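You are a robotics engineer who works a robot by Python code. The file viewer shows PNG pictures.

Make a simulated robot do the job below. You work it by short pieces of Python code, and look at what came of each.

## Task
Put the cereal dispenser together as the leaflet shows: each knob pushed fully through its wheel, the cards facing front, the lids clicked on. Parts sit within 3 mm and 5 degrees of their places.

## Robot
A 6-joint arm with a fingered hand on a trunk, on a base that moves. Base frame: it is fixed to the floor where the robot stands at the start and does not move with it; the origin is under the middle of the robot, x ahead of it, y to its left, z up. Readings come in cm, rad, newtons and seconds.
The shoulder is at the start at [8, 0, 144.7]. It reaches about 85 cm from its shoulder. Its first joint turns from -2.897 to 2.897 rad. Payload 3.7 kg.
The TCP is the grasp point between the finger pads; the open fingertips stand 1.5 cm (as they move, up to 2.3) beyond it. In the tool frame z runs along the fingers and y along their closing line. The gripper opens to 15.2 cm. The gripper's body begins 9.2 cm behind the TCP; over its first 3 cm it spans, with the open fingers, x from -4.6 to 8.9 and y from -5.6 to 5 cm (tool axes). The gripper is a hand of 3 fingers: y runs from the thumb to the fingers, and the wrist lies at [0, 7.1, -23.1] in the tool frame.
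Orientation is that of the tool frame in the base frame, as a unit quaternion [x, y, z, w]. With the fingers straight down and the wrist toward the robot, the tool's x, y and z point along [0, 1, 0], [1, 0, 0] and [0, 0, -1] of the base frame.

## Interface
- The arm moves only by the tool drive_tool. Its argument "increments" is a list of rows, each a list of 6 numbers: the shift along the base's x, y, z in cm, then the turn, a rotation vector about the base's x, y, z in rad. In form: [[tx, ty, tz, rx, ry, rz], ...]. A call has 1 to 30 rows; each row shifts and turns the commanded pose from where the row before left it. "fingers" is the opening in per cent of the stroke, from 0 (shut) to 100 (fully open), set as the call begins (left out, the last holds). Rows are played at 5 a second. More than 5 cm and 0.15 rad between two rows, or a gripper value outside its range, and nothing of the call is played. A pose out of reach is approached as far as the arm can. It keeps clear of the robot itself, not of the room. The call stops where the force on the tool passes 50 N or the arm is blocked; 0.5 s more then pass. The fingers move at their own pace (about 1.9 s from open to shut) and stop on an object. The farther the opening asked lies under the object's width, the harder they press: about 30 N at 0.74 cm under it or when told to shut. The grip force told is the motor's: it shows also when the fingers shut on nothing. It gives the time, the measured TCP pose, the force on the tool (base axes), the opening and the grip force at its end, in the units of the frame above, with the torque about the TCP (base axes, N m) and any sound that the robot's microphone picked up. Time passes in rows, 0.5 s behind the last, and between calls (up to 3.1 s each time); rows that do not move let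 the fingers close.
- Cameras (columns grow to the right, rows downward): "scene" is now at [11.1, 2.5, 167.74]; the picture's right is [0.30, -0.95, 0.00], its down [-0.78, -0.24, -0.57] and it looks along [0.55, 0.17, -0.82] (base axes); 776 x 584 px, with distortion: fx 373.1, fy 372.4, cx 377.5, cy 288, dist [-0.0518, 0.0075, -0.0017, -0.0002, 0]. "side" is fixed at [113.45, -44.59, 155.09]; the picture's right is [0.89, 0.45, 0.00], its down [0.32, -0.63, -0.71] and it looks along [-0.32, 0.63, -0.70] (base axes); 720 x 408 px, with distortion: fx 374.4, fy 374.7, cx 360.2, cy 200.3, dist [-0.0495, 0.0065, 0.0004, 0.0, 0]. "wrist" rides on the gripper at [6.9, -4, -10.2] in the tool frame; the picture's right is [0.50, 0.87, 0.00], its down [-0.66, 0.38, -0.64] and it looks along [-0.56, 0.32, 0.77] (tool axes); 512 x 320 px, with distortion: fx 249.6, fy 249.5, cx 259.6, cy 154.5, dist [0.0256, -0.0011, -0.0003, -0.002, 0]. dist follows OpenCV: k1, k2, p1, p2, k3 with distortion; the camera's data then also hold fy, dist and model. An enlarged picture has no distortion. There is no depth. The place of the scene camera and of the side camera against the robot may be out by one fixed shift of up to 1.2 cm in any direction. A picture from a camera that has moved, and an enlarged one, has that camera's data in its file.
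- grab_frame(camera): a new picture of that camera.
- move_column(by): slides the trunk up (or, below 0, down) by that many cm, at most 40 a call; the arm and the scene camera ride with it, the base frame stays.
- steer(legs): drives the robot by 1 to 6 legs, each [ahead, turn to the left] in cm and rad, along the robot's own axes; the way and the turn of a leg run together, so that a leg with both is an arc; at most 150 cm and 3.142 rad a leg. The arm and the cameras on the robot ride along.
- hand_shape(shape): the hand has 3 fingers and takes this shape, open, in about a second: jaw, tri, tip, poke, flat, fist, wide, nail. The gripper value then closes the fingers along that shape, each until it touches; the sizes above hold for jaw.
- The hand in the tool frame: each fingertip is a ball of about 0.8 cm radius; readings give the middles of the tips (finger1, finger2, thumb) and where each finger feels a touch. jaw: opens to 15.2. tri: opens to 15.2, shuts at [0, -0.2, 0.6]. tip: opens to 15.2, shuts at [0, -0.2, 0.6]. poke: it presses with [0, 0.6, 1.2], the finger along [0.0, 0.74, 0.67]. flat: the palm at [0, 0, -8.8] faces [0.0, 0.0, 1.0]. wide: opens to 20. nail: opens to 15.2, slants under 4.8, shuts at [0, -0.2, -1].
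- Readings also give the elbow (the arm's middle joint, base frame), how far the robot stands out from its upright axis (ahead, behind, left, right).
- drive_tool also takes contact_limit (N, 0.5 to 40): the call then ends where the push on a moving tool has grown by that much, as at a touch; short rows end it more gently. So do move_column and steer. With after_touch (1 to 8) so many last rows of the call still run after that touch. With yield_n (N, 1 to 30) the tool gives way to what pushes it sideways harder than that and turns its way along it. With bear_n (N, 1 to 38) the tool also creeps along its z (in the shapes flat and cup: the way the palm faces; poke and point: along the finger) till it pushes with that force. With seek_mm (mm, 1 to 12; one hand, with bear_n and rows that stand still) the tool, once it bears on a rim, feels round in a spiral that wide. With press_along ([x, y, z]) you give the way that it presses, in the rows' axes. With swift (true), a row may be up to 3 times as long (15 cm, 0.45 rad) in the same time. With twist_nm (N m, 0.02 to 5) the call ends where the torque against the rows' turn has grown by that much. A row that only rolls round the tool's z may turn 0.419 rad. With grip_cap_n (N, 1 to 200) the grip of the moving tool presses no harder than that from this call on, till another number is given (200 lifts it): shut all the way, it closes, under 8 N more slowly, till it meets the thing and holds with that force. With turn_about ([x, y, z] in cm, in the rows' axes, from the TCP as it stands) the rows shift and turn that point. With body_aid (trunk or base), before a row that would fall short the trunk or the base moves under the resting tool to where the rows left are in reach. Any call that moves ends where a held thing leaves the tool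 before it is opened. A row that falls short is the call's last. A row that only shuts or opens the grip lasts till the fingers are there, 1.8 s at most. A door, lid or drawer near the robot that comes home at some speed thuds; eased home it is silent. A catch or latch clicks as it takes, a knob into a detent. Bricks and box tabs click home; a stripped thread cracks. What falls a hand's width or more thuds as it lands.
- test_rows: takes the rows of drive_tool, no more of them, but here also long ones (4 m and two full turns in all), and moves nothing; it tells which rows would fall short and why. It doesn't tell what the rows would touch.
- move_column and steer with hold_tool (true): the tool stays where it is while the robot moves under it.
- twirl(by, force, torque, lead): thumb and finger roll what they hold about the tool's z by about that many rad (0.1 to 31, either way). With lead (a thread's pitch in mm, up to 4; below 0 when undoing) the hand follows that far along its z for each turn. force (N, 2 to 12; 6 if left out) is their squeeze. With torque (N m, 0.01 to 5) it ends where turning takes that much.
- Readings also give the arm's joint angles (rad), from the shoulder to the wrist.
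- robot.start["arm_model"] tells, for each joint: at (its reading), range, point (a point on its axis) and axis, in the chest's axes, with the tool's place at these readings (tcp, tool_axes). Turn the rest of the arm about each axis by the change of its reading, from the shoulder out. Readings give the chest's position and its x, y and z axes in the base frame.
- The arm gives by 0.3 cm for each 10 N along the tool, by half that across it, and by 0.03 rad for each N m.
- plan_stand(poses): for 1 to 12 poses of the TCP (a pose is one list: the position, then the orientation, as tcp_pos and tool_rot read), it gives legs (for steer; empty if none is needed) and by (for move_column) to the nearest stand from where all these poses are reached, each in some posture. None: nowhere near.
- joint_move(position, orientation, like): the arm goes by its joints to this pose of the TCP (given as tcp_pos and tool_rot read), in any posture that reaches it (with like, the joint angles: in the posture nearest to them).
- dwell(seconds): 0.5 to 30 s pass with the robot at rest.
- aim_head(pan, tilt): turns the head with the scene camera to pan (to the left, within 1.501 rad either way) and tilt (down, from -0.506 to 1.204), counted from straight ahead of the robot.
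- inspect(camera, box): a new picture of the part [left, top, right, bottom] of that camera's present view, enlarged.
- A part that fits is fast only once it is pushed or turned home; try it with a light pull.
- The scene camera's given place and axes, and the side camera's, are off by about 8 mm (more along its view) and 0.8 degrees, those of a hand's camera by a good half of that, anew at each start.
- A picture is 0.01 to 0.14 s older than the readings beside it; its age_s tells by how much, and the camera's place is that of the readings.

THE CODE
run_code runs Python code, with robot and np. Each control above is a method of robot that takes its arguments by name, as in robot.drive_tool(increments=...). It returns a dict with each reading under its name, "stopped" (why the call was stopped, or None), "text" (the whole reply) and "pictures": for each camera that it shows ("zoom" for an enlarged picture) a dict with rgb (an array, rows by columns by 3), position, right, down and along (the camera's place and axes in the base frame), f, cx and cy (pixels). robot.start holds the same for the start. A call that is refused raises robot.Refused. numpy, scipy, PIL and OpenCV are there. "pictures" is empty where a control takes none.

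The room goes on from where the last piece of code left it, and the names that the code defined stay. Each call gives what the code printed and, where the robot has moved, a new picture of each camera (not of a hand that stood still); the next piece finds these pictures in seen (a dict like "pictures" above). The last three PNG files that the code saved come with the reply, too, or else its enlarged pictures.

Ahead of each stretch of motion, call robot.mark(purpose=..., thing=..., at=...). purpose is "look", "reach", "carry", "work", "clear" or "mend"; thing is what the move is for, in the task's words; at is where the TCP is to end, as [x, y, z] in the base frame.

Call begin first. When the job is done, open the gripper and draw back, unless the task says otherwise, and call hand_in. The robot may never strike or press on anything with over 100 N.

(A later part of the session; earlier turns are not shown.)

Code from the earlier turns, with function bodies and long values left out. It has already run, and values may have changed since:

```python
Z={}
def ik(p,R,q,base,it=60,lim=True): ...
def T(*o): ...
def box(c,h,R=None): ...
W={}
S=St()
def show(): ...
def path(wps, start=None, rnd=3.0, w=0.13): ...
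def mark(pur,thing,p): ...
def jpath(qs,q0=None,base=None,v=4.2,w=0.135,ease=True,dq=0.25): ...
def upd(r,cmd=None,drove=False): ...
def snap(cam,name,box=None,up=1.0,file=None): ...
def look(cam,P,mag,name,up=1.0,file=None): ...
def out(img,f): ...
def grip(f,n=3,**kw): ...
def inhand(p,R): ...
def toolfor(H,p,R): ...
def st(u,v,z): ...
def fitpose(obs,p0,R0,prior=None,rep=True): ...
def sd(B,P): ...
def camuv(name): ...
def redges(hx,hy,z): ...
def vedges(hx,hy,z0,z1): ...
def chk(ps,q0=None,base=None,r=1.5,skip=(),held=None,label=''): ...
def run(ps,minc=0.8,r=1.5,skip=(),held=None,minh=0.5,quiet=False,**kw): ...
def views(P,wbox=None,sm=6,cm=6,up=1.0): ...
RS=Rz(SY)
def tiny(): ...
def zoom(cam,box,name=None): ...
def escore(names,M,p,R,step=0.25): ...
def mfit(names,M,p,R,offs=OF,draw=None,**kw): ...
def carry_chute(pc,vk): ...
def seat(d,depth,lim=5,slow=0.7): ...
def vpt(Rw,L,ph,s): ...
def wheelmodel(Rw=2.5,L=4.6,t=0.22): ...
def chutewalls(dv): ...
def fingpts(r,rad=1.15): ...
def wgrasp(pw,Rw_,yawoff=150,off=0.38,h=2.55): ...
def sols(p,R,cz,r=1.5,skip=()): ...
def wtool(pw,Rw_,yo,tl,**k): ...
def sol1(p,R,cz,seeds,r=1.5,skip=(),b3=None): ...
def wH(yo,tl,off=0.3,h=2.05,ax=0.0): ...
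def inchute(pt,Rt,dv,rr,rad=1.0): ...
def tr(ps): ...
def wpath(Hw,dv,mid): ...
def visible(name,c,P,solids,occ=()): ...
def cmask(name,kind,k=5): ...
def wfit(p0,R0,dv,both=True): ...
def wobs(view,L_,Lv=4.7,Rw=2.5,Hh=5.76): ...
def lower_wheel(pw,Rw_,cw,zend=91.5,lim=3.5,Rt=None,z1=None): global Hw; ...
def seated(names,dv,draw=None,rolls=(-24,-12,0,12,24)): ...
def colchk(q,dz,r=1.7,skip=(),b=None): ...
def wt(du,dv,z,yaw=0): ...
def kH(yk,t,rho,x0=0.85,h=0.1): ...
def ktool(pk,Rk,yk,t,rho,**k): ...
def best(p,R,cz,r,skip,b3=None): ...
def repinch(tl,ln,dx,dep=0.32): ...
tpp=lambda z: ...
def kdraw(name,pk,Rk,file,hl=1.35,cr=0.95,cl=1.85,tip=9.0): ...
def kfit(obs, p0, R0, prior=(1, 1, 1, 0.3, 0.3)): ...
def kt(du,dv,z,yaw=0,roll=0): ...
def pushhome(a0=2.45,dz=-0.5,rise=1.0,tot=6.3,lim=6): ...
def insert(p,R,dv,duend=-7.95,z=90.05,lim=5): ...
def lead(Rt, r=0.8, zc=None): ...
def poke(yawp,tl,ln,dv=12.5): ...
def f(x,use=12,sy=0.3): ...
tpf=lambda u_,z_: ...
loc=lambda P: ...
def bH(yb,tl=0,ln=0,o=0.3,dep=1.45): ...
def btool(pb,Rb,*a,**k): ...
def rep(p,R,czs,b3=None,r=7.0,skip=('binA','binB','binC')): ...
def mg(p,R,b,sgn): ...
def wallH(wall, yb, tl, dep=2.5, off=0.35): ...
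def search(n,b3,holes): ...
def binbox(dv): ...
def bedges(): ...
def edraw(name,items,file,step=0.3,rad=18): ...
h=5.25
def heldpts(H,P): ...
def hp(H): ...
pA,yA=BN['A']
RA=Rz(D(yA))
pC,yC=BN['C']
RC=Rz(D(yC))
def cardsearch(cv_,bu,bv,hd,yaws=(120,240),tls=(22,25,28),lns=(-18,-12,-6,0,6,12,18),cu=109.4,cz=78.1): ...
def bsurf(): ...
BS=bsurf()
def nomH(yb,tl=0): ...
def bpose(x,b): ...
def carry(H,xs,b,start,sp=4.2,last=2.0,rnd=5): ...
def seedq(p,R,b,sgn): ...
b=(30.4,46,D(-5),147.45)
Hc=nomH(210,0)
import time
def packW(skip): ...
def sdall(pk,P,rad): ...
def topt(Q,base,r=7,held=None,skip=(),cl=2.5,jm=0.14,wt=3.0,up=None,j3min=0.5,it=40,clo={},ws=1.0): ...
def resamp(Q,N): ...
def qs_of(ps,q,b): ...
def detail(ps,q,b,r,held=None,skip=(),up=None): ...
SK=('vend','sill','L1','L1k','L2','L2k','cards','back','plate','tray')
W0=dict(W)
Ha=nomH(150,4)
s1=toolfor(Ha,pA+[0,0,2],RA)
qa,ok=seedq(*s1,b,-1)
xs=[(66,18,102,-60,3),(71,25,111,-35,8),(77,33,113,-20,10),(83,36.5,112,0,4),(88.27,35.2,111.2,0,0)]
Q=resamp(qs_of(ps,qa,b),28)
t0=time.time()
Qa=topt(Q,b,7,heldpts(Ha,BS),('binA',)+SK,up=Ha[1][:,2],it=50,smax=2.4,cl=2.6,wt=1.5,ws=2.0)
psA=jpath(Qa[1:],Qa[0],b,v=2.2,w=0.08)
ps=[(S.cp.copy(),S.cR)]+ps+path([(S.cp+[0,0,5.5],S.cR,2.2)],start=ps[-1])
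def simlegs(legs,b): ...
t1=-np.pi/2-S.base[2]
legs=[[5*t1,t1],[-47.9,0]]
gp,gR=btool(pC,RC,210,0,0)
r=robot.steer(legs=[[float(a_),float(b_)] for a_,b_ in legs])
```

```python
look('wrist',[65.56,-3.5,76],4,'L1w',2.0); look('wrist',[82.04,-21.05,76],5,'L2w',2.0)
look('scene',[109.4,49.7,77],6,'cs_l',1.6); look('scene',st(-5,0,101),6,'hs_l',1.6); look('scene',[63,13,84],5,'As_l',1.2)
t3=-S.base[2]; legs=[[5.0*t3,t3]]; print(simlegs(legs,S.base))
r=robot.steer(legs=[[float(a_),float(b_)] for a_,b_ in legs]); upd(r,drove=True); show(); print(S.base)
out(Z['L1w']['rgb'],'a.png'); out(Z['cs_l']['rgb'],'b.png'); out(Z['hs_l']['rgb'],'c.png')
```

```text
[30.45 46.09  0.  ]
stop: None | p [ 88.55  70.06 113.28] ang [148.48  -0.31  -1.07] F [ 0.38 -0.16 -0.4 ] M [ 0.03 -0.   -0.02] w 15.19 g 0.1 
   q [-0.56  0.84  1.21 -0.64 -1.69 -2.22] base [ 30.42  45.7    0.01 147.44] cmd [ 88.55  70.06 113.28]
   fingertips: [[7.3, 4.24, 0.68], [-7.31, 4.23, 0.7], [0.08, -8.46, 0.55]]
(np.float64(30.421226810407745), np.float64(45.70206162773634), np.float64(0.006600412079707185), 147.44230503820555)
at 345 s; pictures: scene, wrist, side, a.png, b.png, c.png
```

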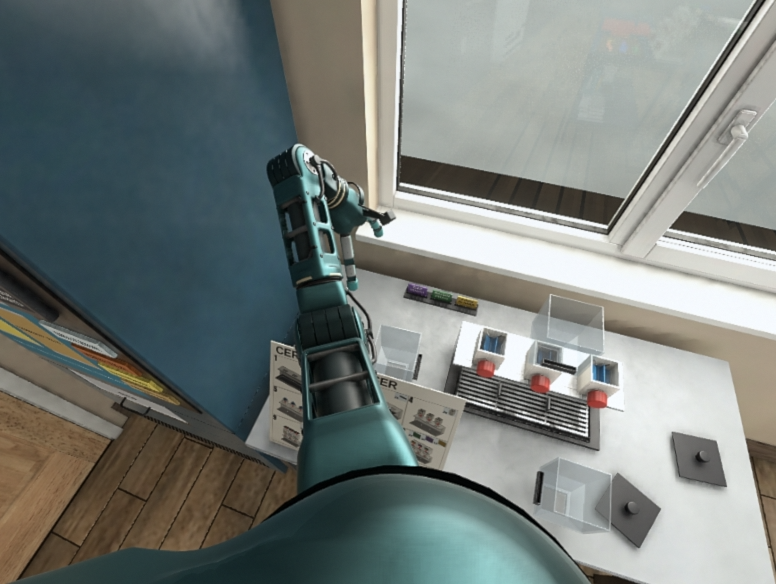

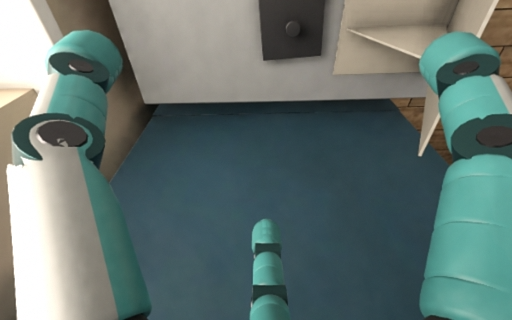

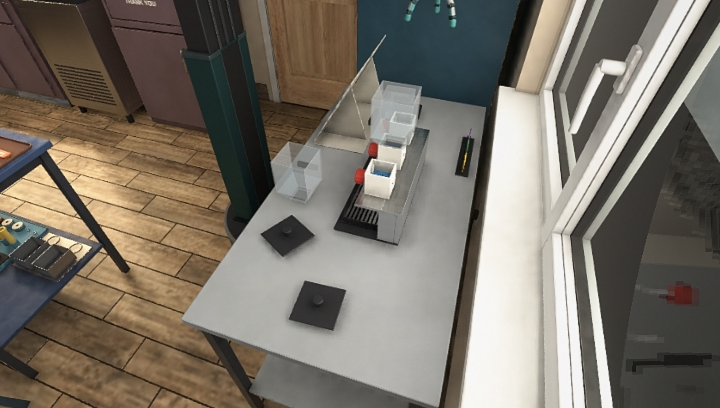

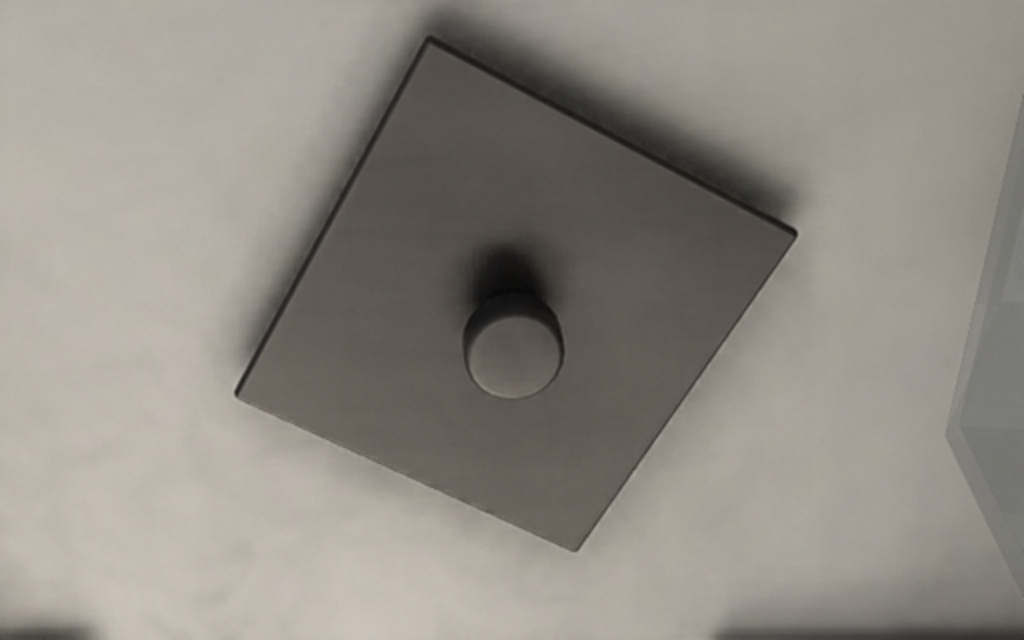

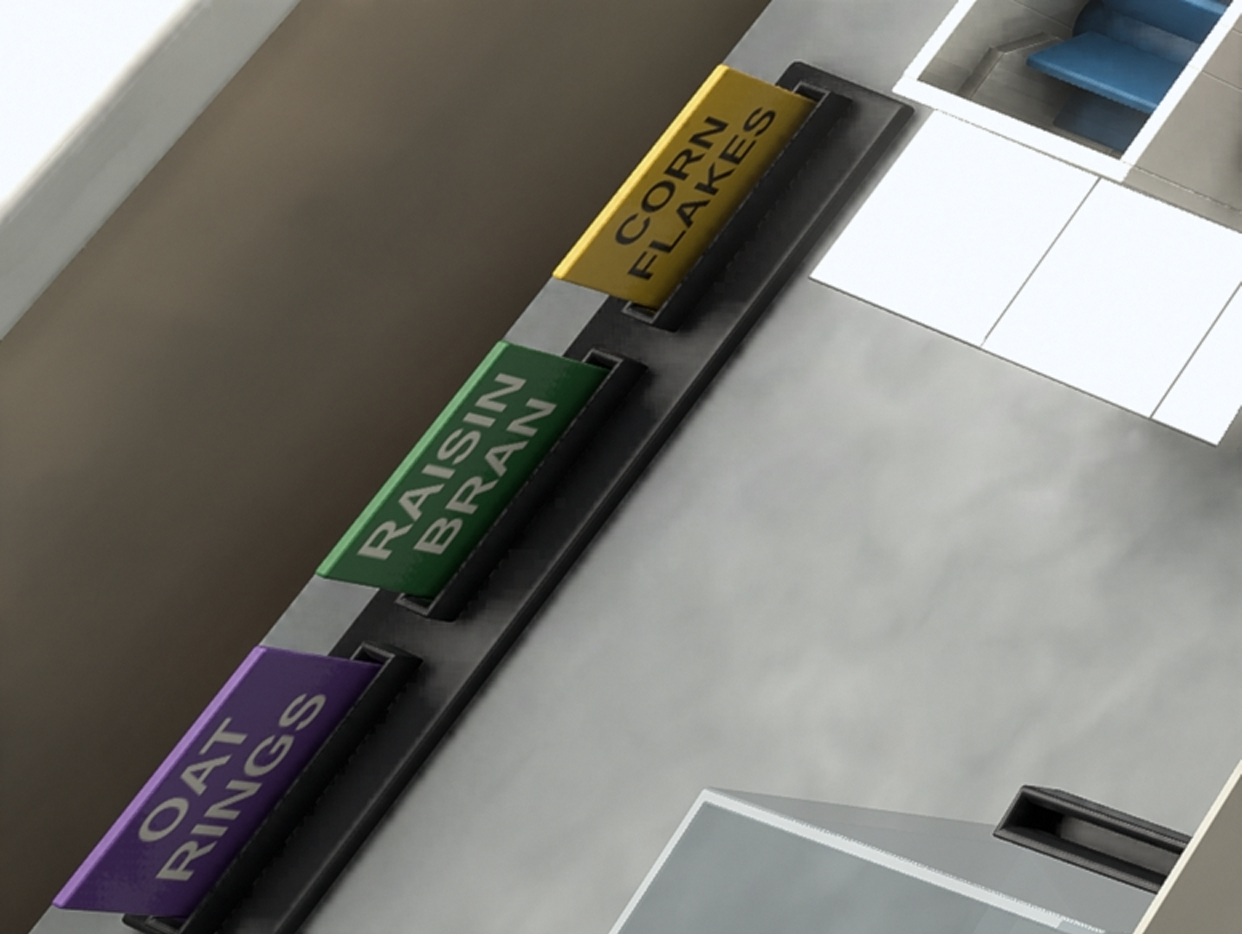

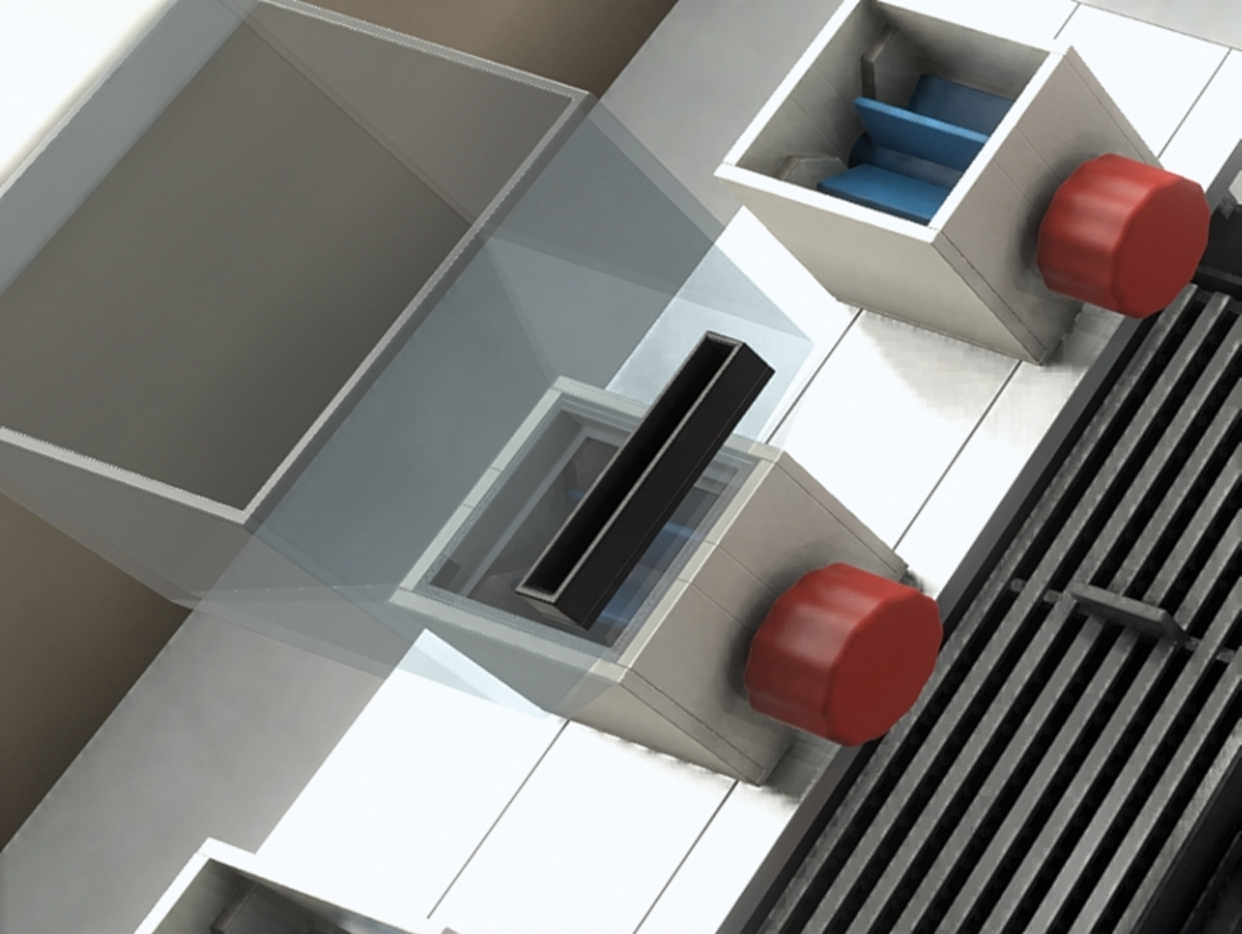

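```python
snap('wrist','L3w',up=2.0); look('scene',[109.4,49.7,77],6,'cs_f',1.6)
look('scene',pC-[0,0,6],6,'Cs',1.3); edraw('Cs',[(bedges(),pC,RC,(255,0,0))],'a.png',step=0.6)
look('scene',pA-[0,0,6],5,'As',1.3); edraw('As',[(bedges(),pA,RA,(255,0,0))],'b.png',step=0.6)
b=S.base
gp,gR=btool(pC,RC,210,0,0); qg,ok=seedq(gp,gR,b,1); print(qg,ok)
qp,ok=ik(gp+[0,0,4.5],gR,qg,b); print(qp,ok)
Q=resamp([S.q,(S.q+qp)/2+[0,0.1,0.3,0,0.1,0],qp],20)
Qr=topt(Q,b,8.4,None,SK[2:],cl=3.5,smax=4,ws=1.5,it=40)
ps=jpath(Qr[1:],w=0.135); detail(ps,S.q,b,8.4)
```

```text
[-0.1   0.64  0.68  0.61 -1.67  1.05] True
[-0.1   0.58  0.98  0.64 -1.85  1.19] True
[ 88.7  69.9 112.9] yaw 145 tilt 1 m 0.31 j3 1.22  (13.52, 'vend') 
[ 88.9  69.7 112. ] yaw 139 tilt 6 m 0.29 j3 1.22  (13.86, 'vend') 
[ 89.2  69.5 111.2] yaw 133 tilt 10 m 0.28 j3 1.23  (13.35, 'leaf') 
[ 89.5  69.3 110.5] yaw 127 tilt 14 m 0.26 j3 1.23  (12.87, 'leaf') 
[ 89.7  69.  109.7] yaw 121 tilt 18 m 0.25 j3 1.24  (12.56, 'leaf') 
[ 90.   68.8 108.9] yaw 115 tilt 21 m 0.23 j3 1.24  (12.44, 'leaf') 
[ 90.2  68.5 108.2] yaw 109 tilt 24 m 0.22 j3 1.24  (12.49, 'leaf') 
[ 90.4  68.2 107.5] yaw 102 tilt 27 m 0.20 j3 1.25  (12.7, 'leaf') 
[ 90.6  67.9 106.8] yaw 95 tilt 30 m 0.19 j3 1.25  (11.99, 'binC') 
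[ 90.8  67.6 106. ] yaw 88 tilt 32 m 0.18 j3 1.25  (10.7, 'binC') 
[ 90.9  67.2 105.4] yaw 80 tilt 34 m 0.17 j3 1.25  (9.51, 'binC') 
[ 91.1  66.9 104.7] yaw 72 tilt 36 m 0.16 j3 1.24  (8.38, 'binC') 
[ 91.2  66.5 104. ] yaw 64 tilt 37 m 0.16 j3 1.24  (7.38, 'binC') 
[ 91.2  66.1 103.3] yaw 55 tilt 38 m 0.15 j3 1.24  (6.52, 'binC') 
[ 91.2  65.7 102.7] yaw 46 tilt 39 m 0.15 j3 1.23  (5.79, 'binC') 
[ 91.2  65.2 102. ] yaw 36 tilt 39 m 0.14 j3 1.23  (5.15, 'binC') 
[ 91.1  64.8 101.4] yaw 27 tilt 39 m 0.14 j3 1.22  (4.61, 'binC') 
[ 91.   64.3 100.8] yaw 18 tilt 38 m 0.14 j3 1.21  (4.15, 'binC') 
[ 90.8  63.8 100.1] yaw 10 tilt 37 m 0.14 j3 1.20  (3.82, 'binC') 
[90.5 63.2 99.6] yaw 2 tilt 35 m 0.14 j3 1.18  (3.61, 'binC') 
[90.1 62.7 99. ] yaw 354 tilt 33 m 0.14 j3 1.17  (3.51, 'binC') 
[89.6 62.1 98.4] yaw 348 tilt 30 m 0.14 j3 1.15  (3.5, 'binC') 
[89.  61.4 97.8] yaw 341 tilt 27 m 0.14 j3 1.14  (3.52, 'binC') 
[88.3 60.8 97.3] yaw 335 tilt 24 m 0.14 j3 1.12  (3.57, 'binC') 
[87.5 60.1 96.7] yaw 329 tilt 20 m 0.14 j3 1.10  (3.59, 'binC') 
[86.5 59.4 96.1] yaw 323 tilt 16 m 0.14 j3 1.07  (3.57, 'binC') 
[85.4 58.6 95.5] yaw 317 tilt 12 m 0.14 j3 1.05  (3.45, 'binC') 
[84.1 57.9 94.8] yaw 312 tilt 7 m 0.14 j3 1.02  (3.18, 'binC') 
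[82.7 57.2 94.1] yaw 306 tilt 2 m 0.15 j3 0.99  (2.91, 'binC') 
[81.9 56.8 93.8] yaw 303 tilt 0 m 0.15 j3 0.98  (2.72, 'binC')
at 345 s; pictures: a.png, b.png
```

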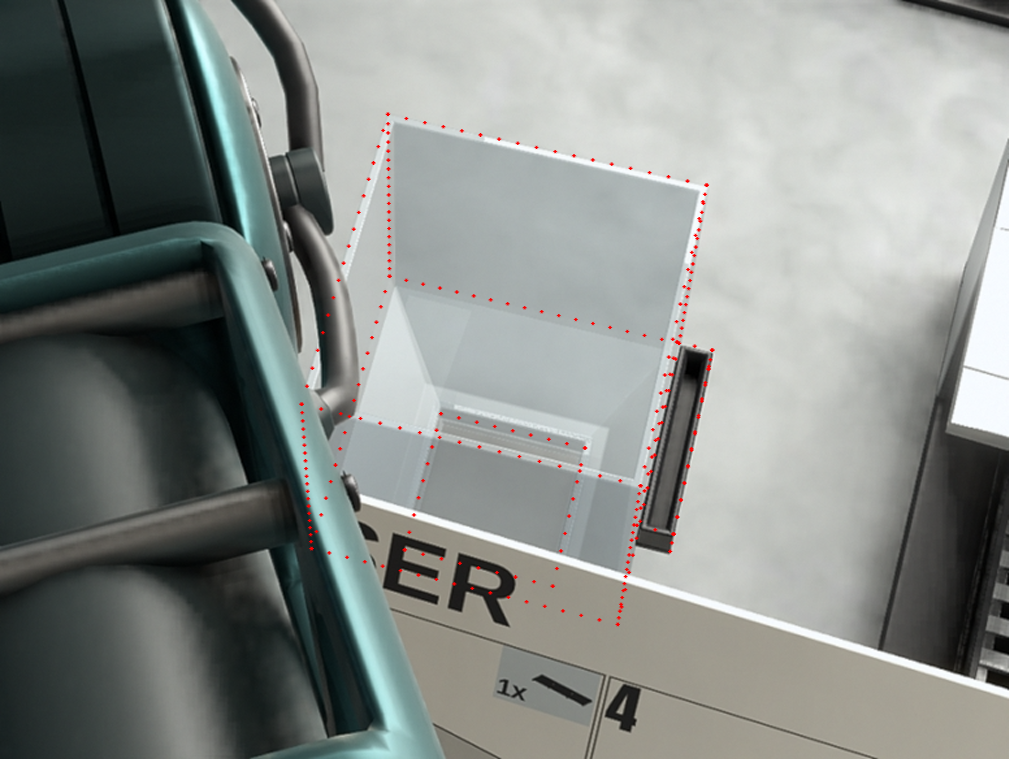

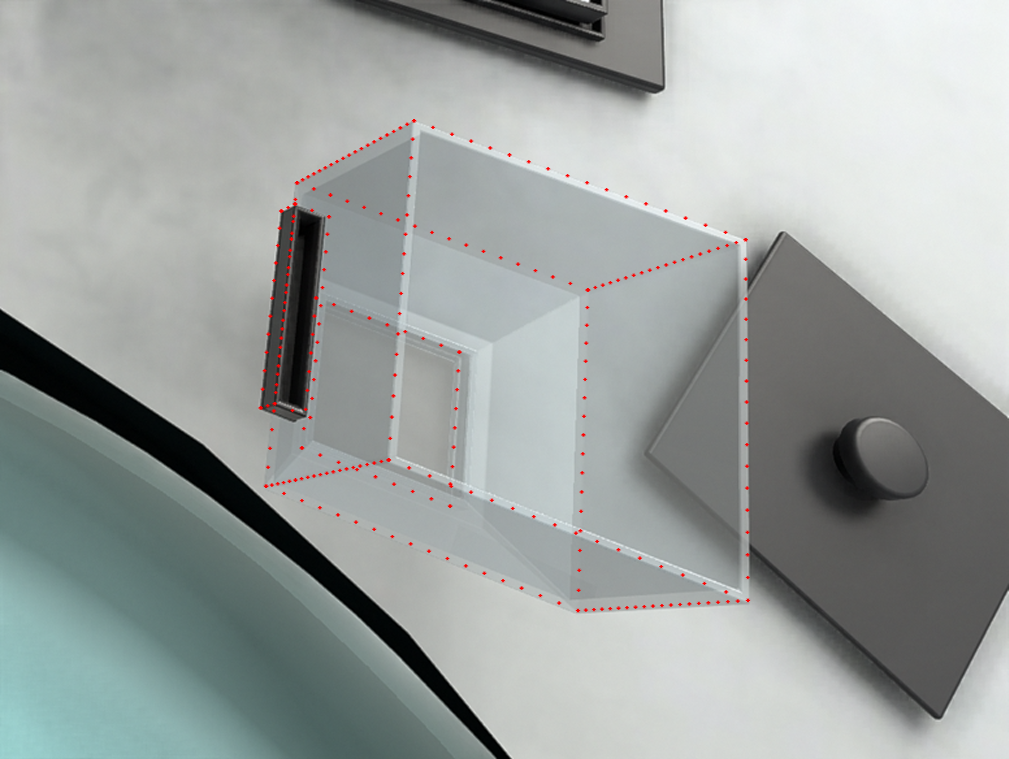

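```python
run(ps,r=8.4,minc=2.0)
snap('wrist','w1',up=2.0); edraw('w1',[(bedges(),pC,RC,(255,0,0))],'a.png',step=0.6);
```

```text
rows 30 bad [] margin 0.14 jump 0.13 clear (2.72, 'binC', 29)  q [-0.1   0.58  0.98  0.64 -1.85  1.19]
stop: None | p [82.11 56.79 93.77] ang [303.04   0.1    0.16] F [ 0.28 -0.75  0.1 ] M [ 0.01 -0.   -0.01] w 15.19 g 0.1 
   q [-0.1   0.58  0.97  0.64 -1.85  1.19] base [ 30.4   45.71   0.01 147.43] cmd [81.94 56.82 93.75]
   fingertips: [[7.3, 4.24, 0.68], [-7.31, 4.23, 0.7], [0.08, -8.46, 0.55]] | joints allow a turn about the tool's z of: [1.745, -4.189]
at 352 s; pictures: scene, wrist, side, a.png
```

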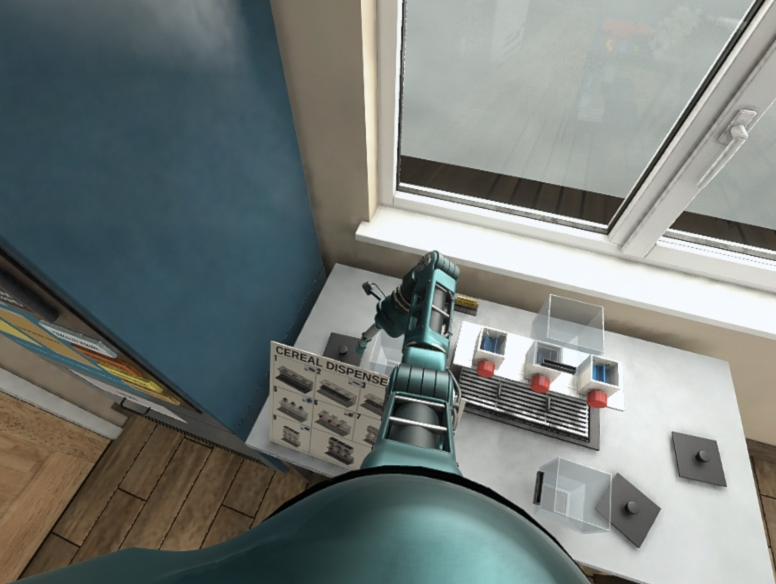

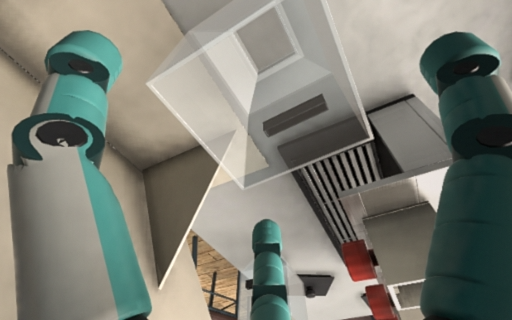

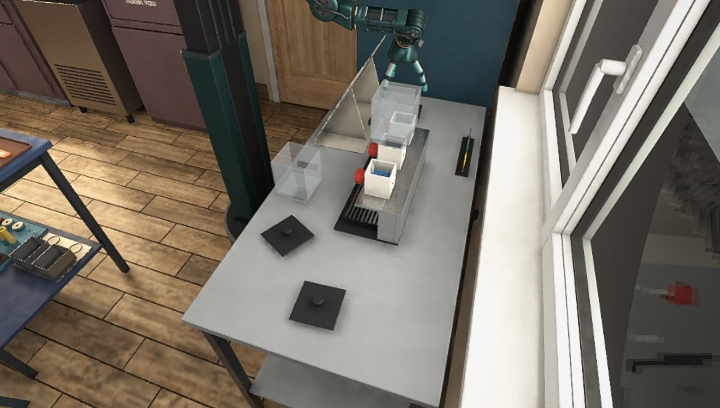

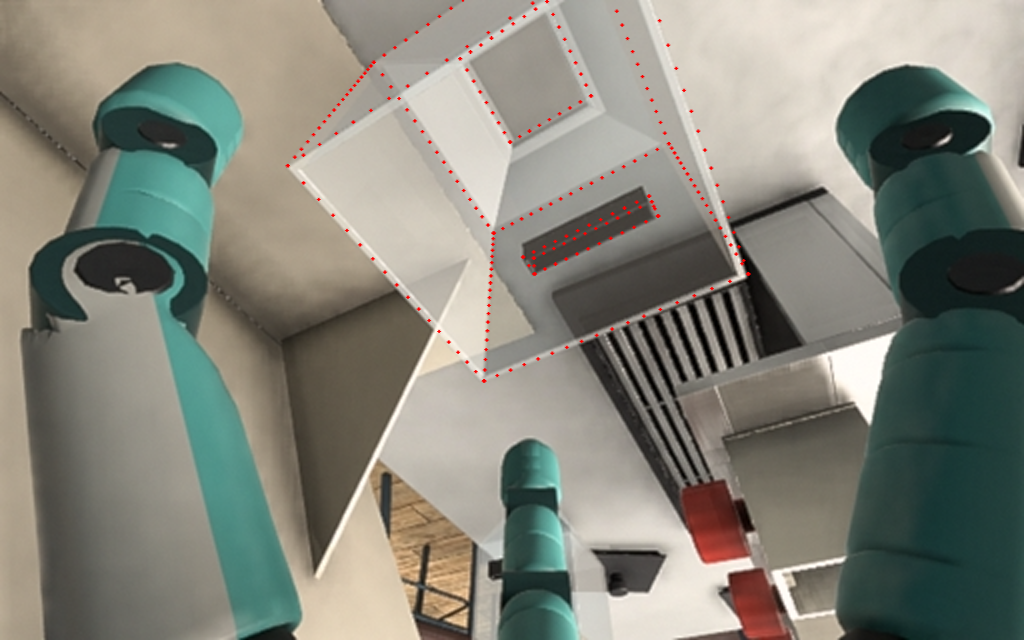

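```python
tgt=gp+[-0.2,0,-0.05]
ps=path([(tgt,gR,1.5)]); run(ps,r=8.4,minc=0.1,quiet=True)
r=grip(0,4,grip_cap_n=20)
snap('wrist','w1',up=2.5); edraw('w1',[(bedges(),pC,RC,(255,0,0))],'a.png',step=0.6); out(Z['w1']['rgb'],'b.png')
```

```text
rows 5 bad [] margin 0.17 jump 0.08 clear (0.38, 'binC', 4)  q [-0.1   0.63  0.7   0.61 -1.67  1.05]
stop: None | p [81.84 56.8  89.16] ang [303.1    0.18   0.05] F [1.08 1.04 0.8 ] M [-0.07 -0.11  0.02] w 11.26 g 19.9 
   q [-0.1   0.63  0.69  0.61 -1.67  1.05] base [ 30.4   45.71   0.01 147.43] cmd [81.74 56.82 89.2 ]
   mean force: [0.08, 0.15, 0.2] | fingertips: [[5.11, 2.9, 0.61], [-5.89, 3.4, 0.73], [-0.01, -6.64, 0.54]] | touch: [[4.64, 2.72, 0.68], [-5.62, 2.89, 0.68], [-0.23, -6.2, 0.27]] | joints allow a turn about the tool's z of: [1.745, -0.349]
at 356 s; pictures: scene, wrist, side, a.png, b.png
```

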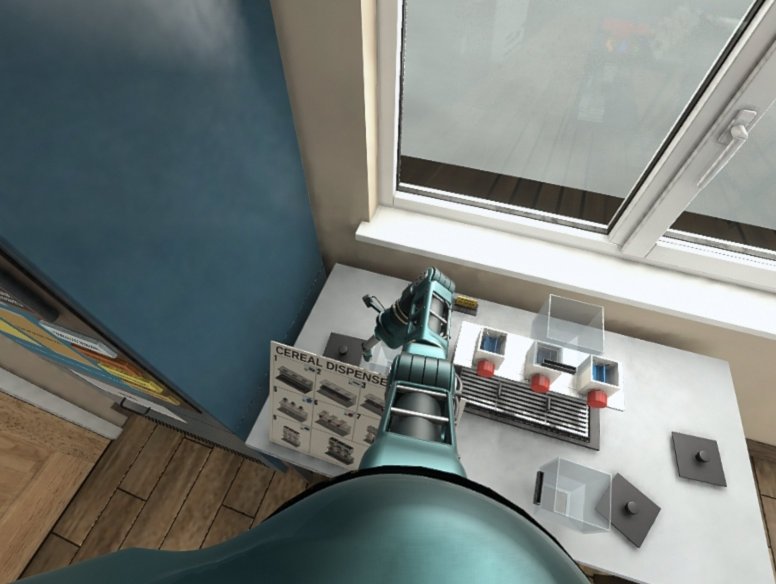

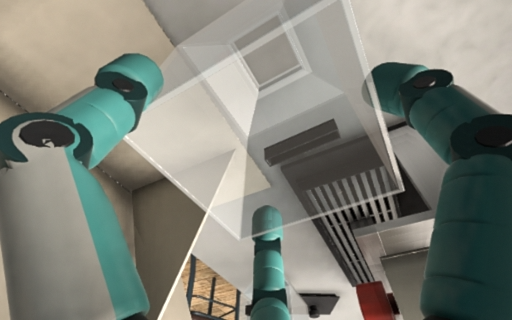

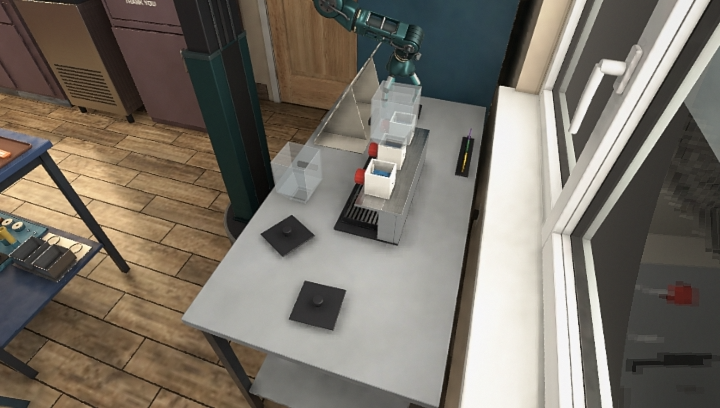

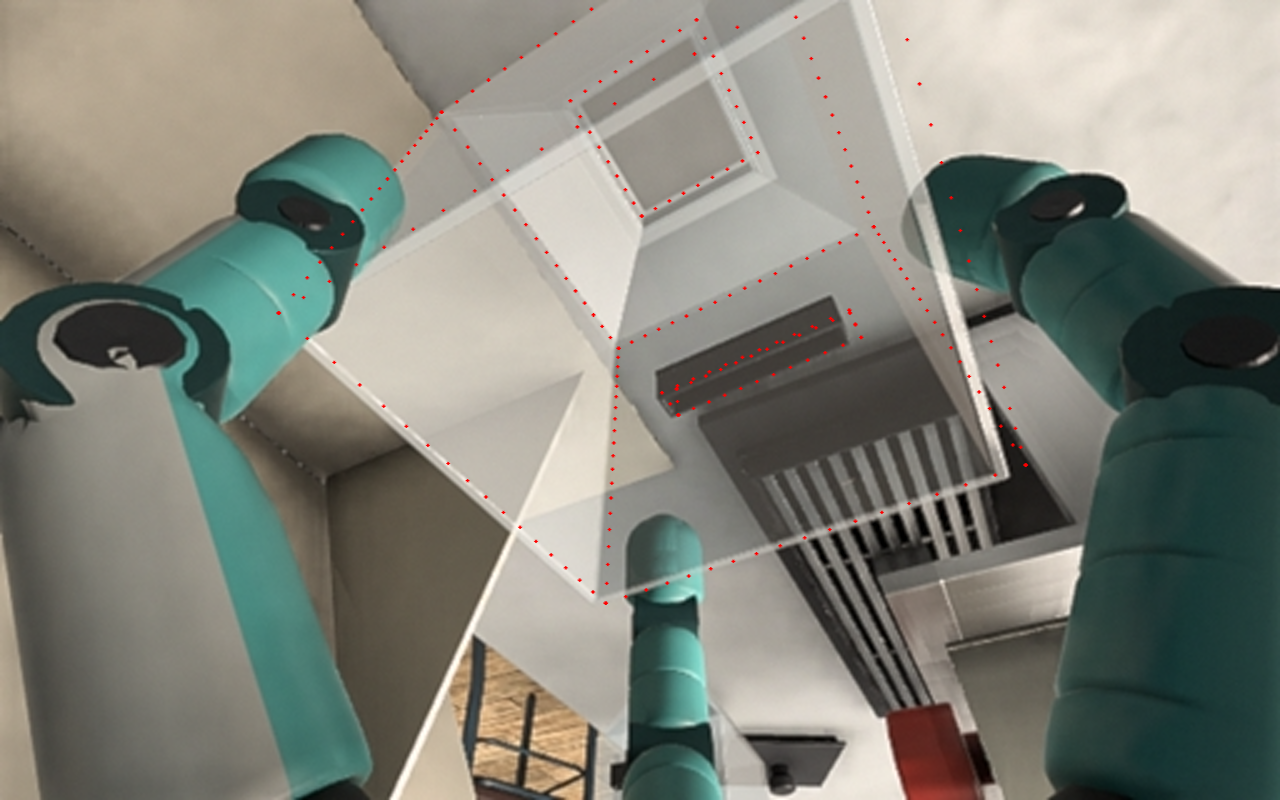

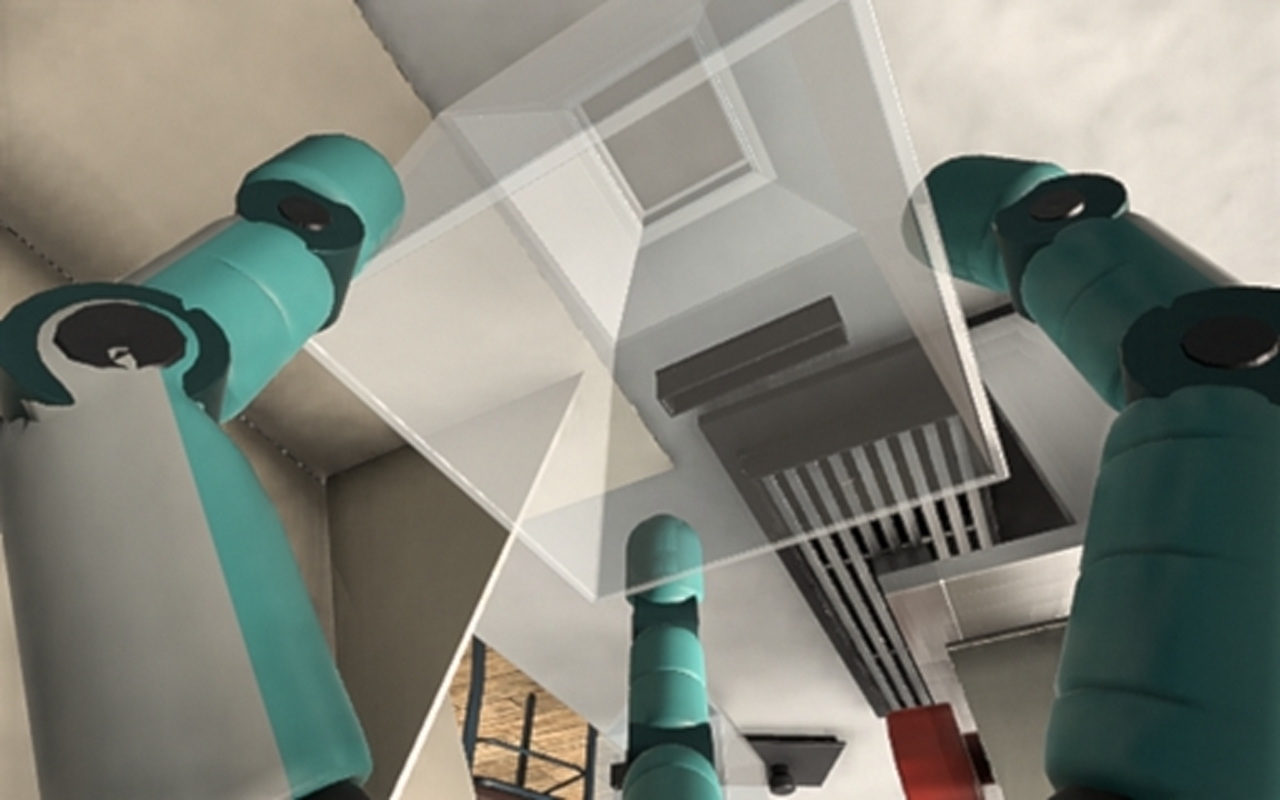

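```python
i_=5.0
obs=[('w1',596,601,(-h,h,0)),('w1',1009,477,(-h,-h,0)),('w1',614,343,(-i_,i_,-11.4)),('w1',856,230,(-i_,-i_,-11.4)),('w1',438,113,(h,h,-11.4)),('w1',674,415,(-5.35,3.35,-7.5)),('w1',847,341,(-5.35,-3.35,-7.5))]
p_,R_=fitpose(obs,pC,RC,prior=[.5,.5,.1,.03,.03,.05]); edraw('w1',[(bedges(),p_,R_,(255,0,0))],'a.png',step=0.6)
H=inhand(p_,R_); print(H[0],Hc[0]); W.pop('binC',None); b=S.base
W['leaf']
```

```text
fit [82.   56.63 90.08] rpy [-0.32 -0.44 92.16] res [ 4.   0.5  0.5  2.4  1.4 25.1 21.6]
[ 0.04  0.23 -0.92] [ 0.26  0.15 -0.85]
at 356 s; pictures: a.png
```

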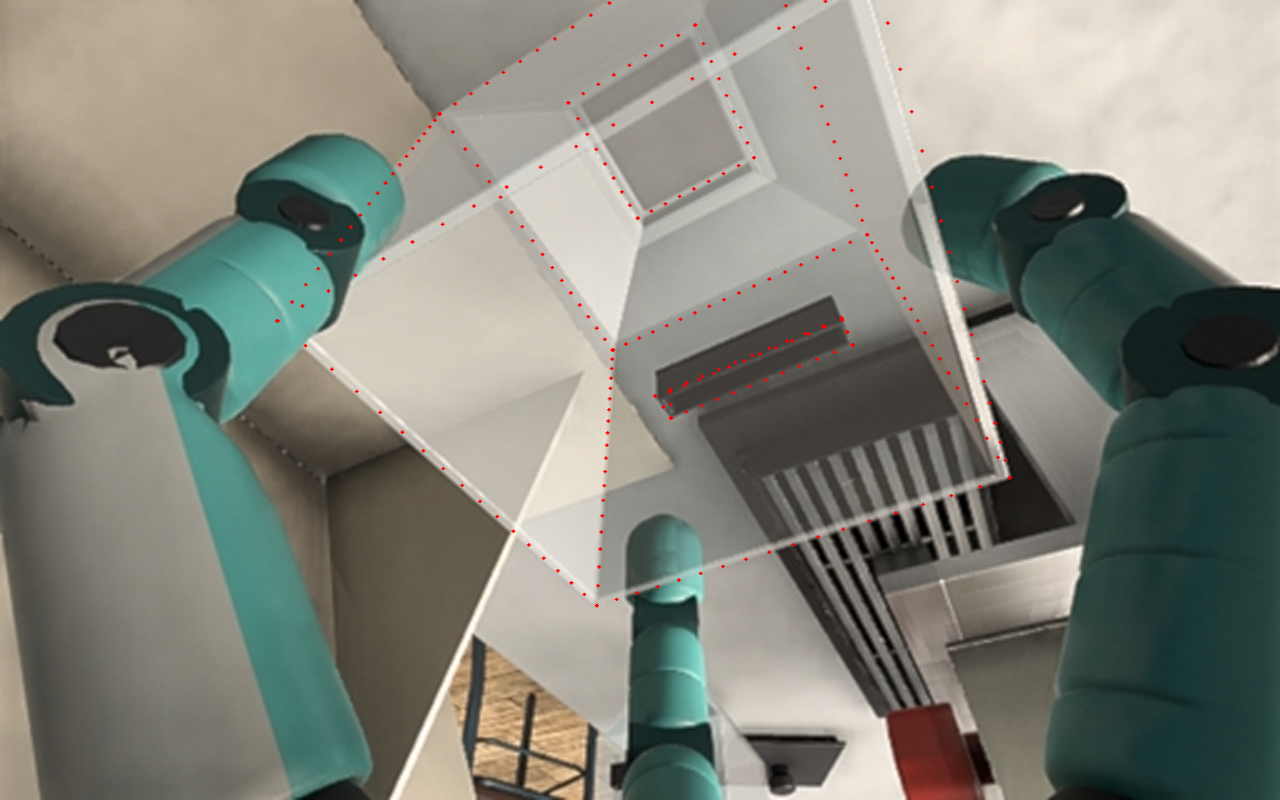

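```python
B_=W['leaf']; El=[]
cn=np.array([[0,sy*B_[1][1],sz*B_[1][2]] for sy,sz in[(-1,-1),(-1,1),(1,1),(1,-1)]]); El=[(cn[i],cn[(i+1)%4]) for i in range(4)]
print(B_[0]+cn@B_[2].T)
edraw('wl',[(El,B_[0],B_[2],(255,0,0))],'a.png',step=1)
edraw('w1',[(El,B_[0],B_[2],(255,0,0))],'b.png',step=1)
look('side',[68,45,98],4,'ld',1.5); edraw('ld',[(El,B_[0],B_[2],(255,0,0))],'c.png',step=1);
```

```text
[[ 55.35  39.5   74.02]
 [ 70.31  39.5  100.48]
 [ 70.31  81.5  100.48]
 [ 55.35  81.5   74.02]]
at 356 s; pictures: a.png, b.png, c.png
```

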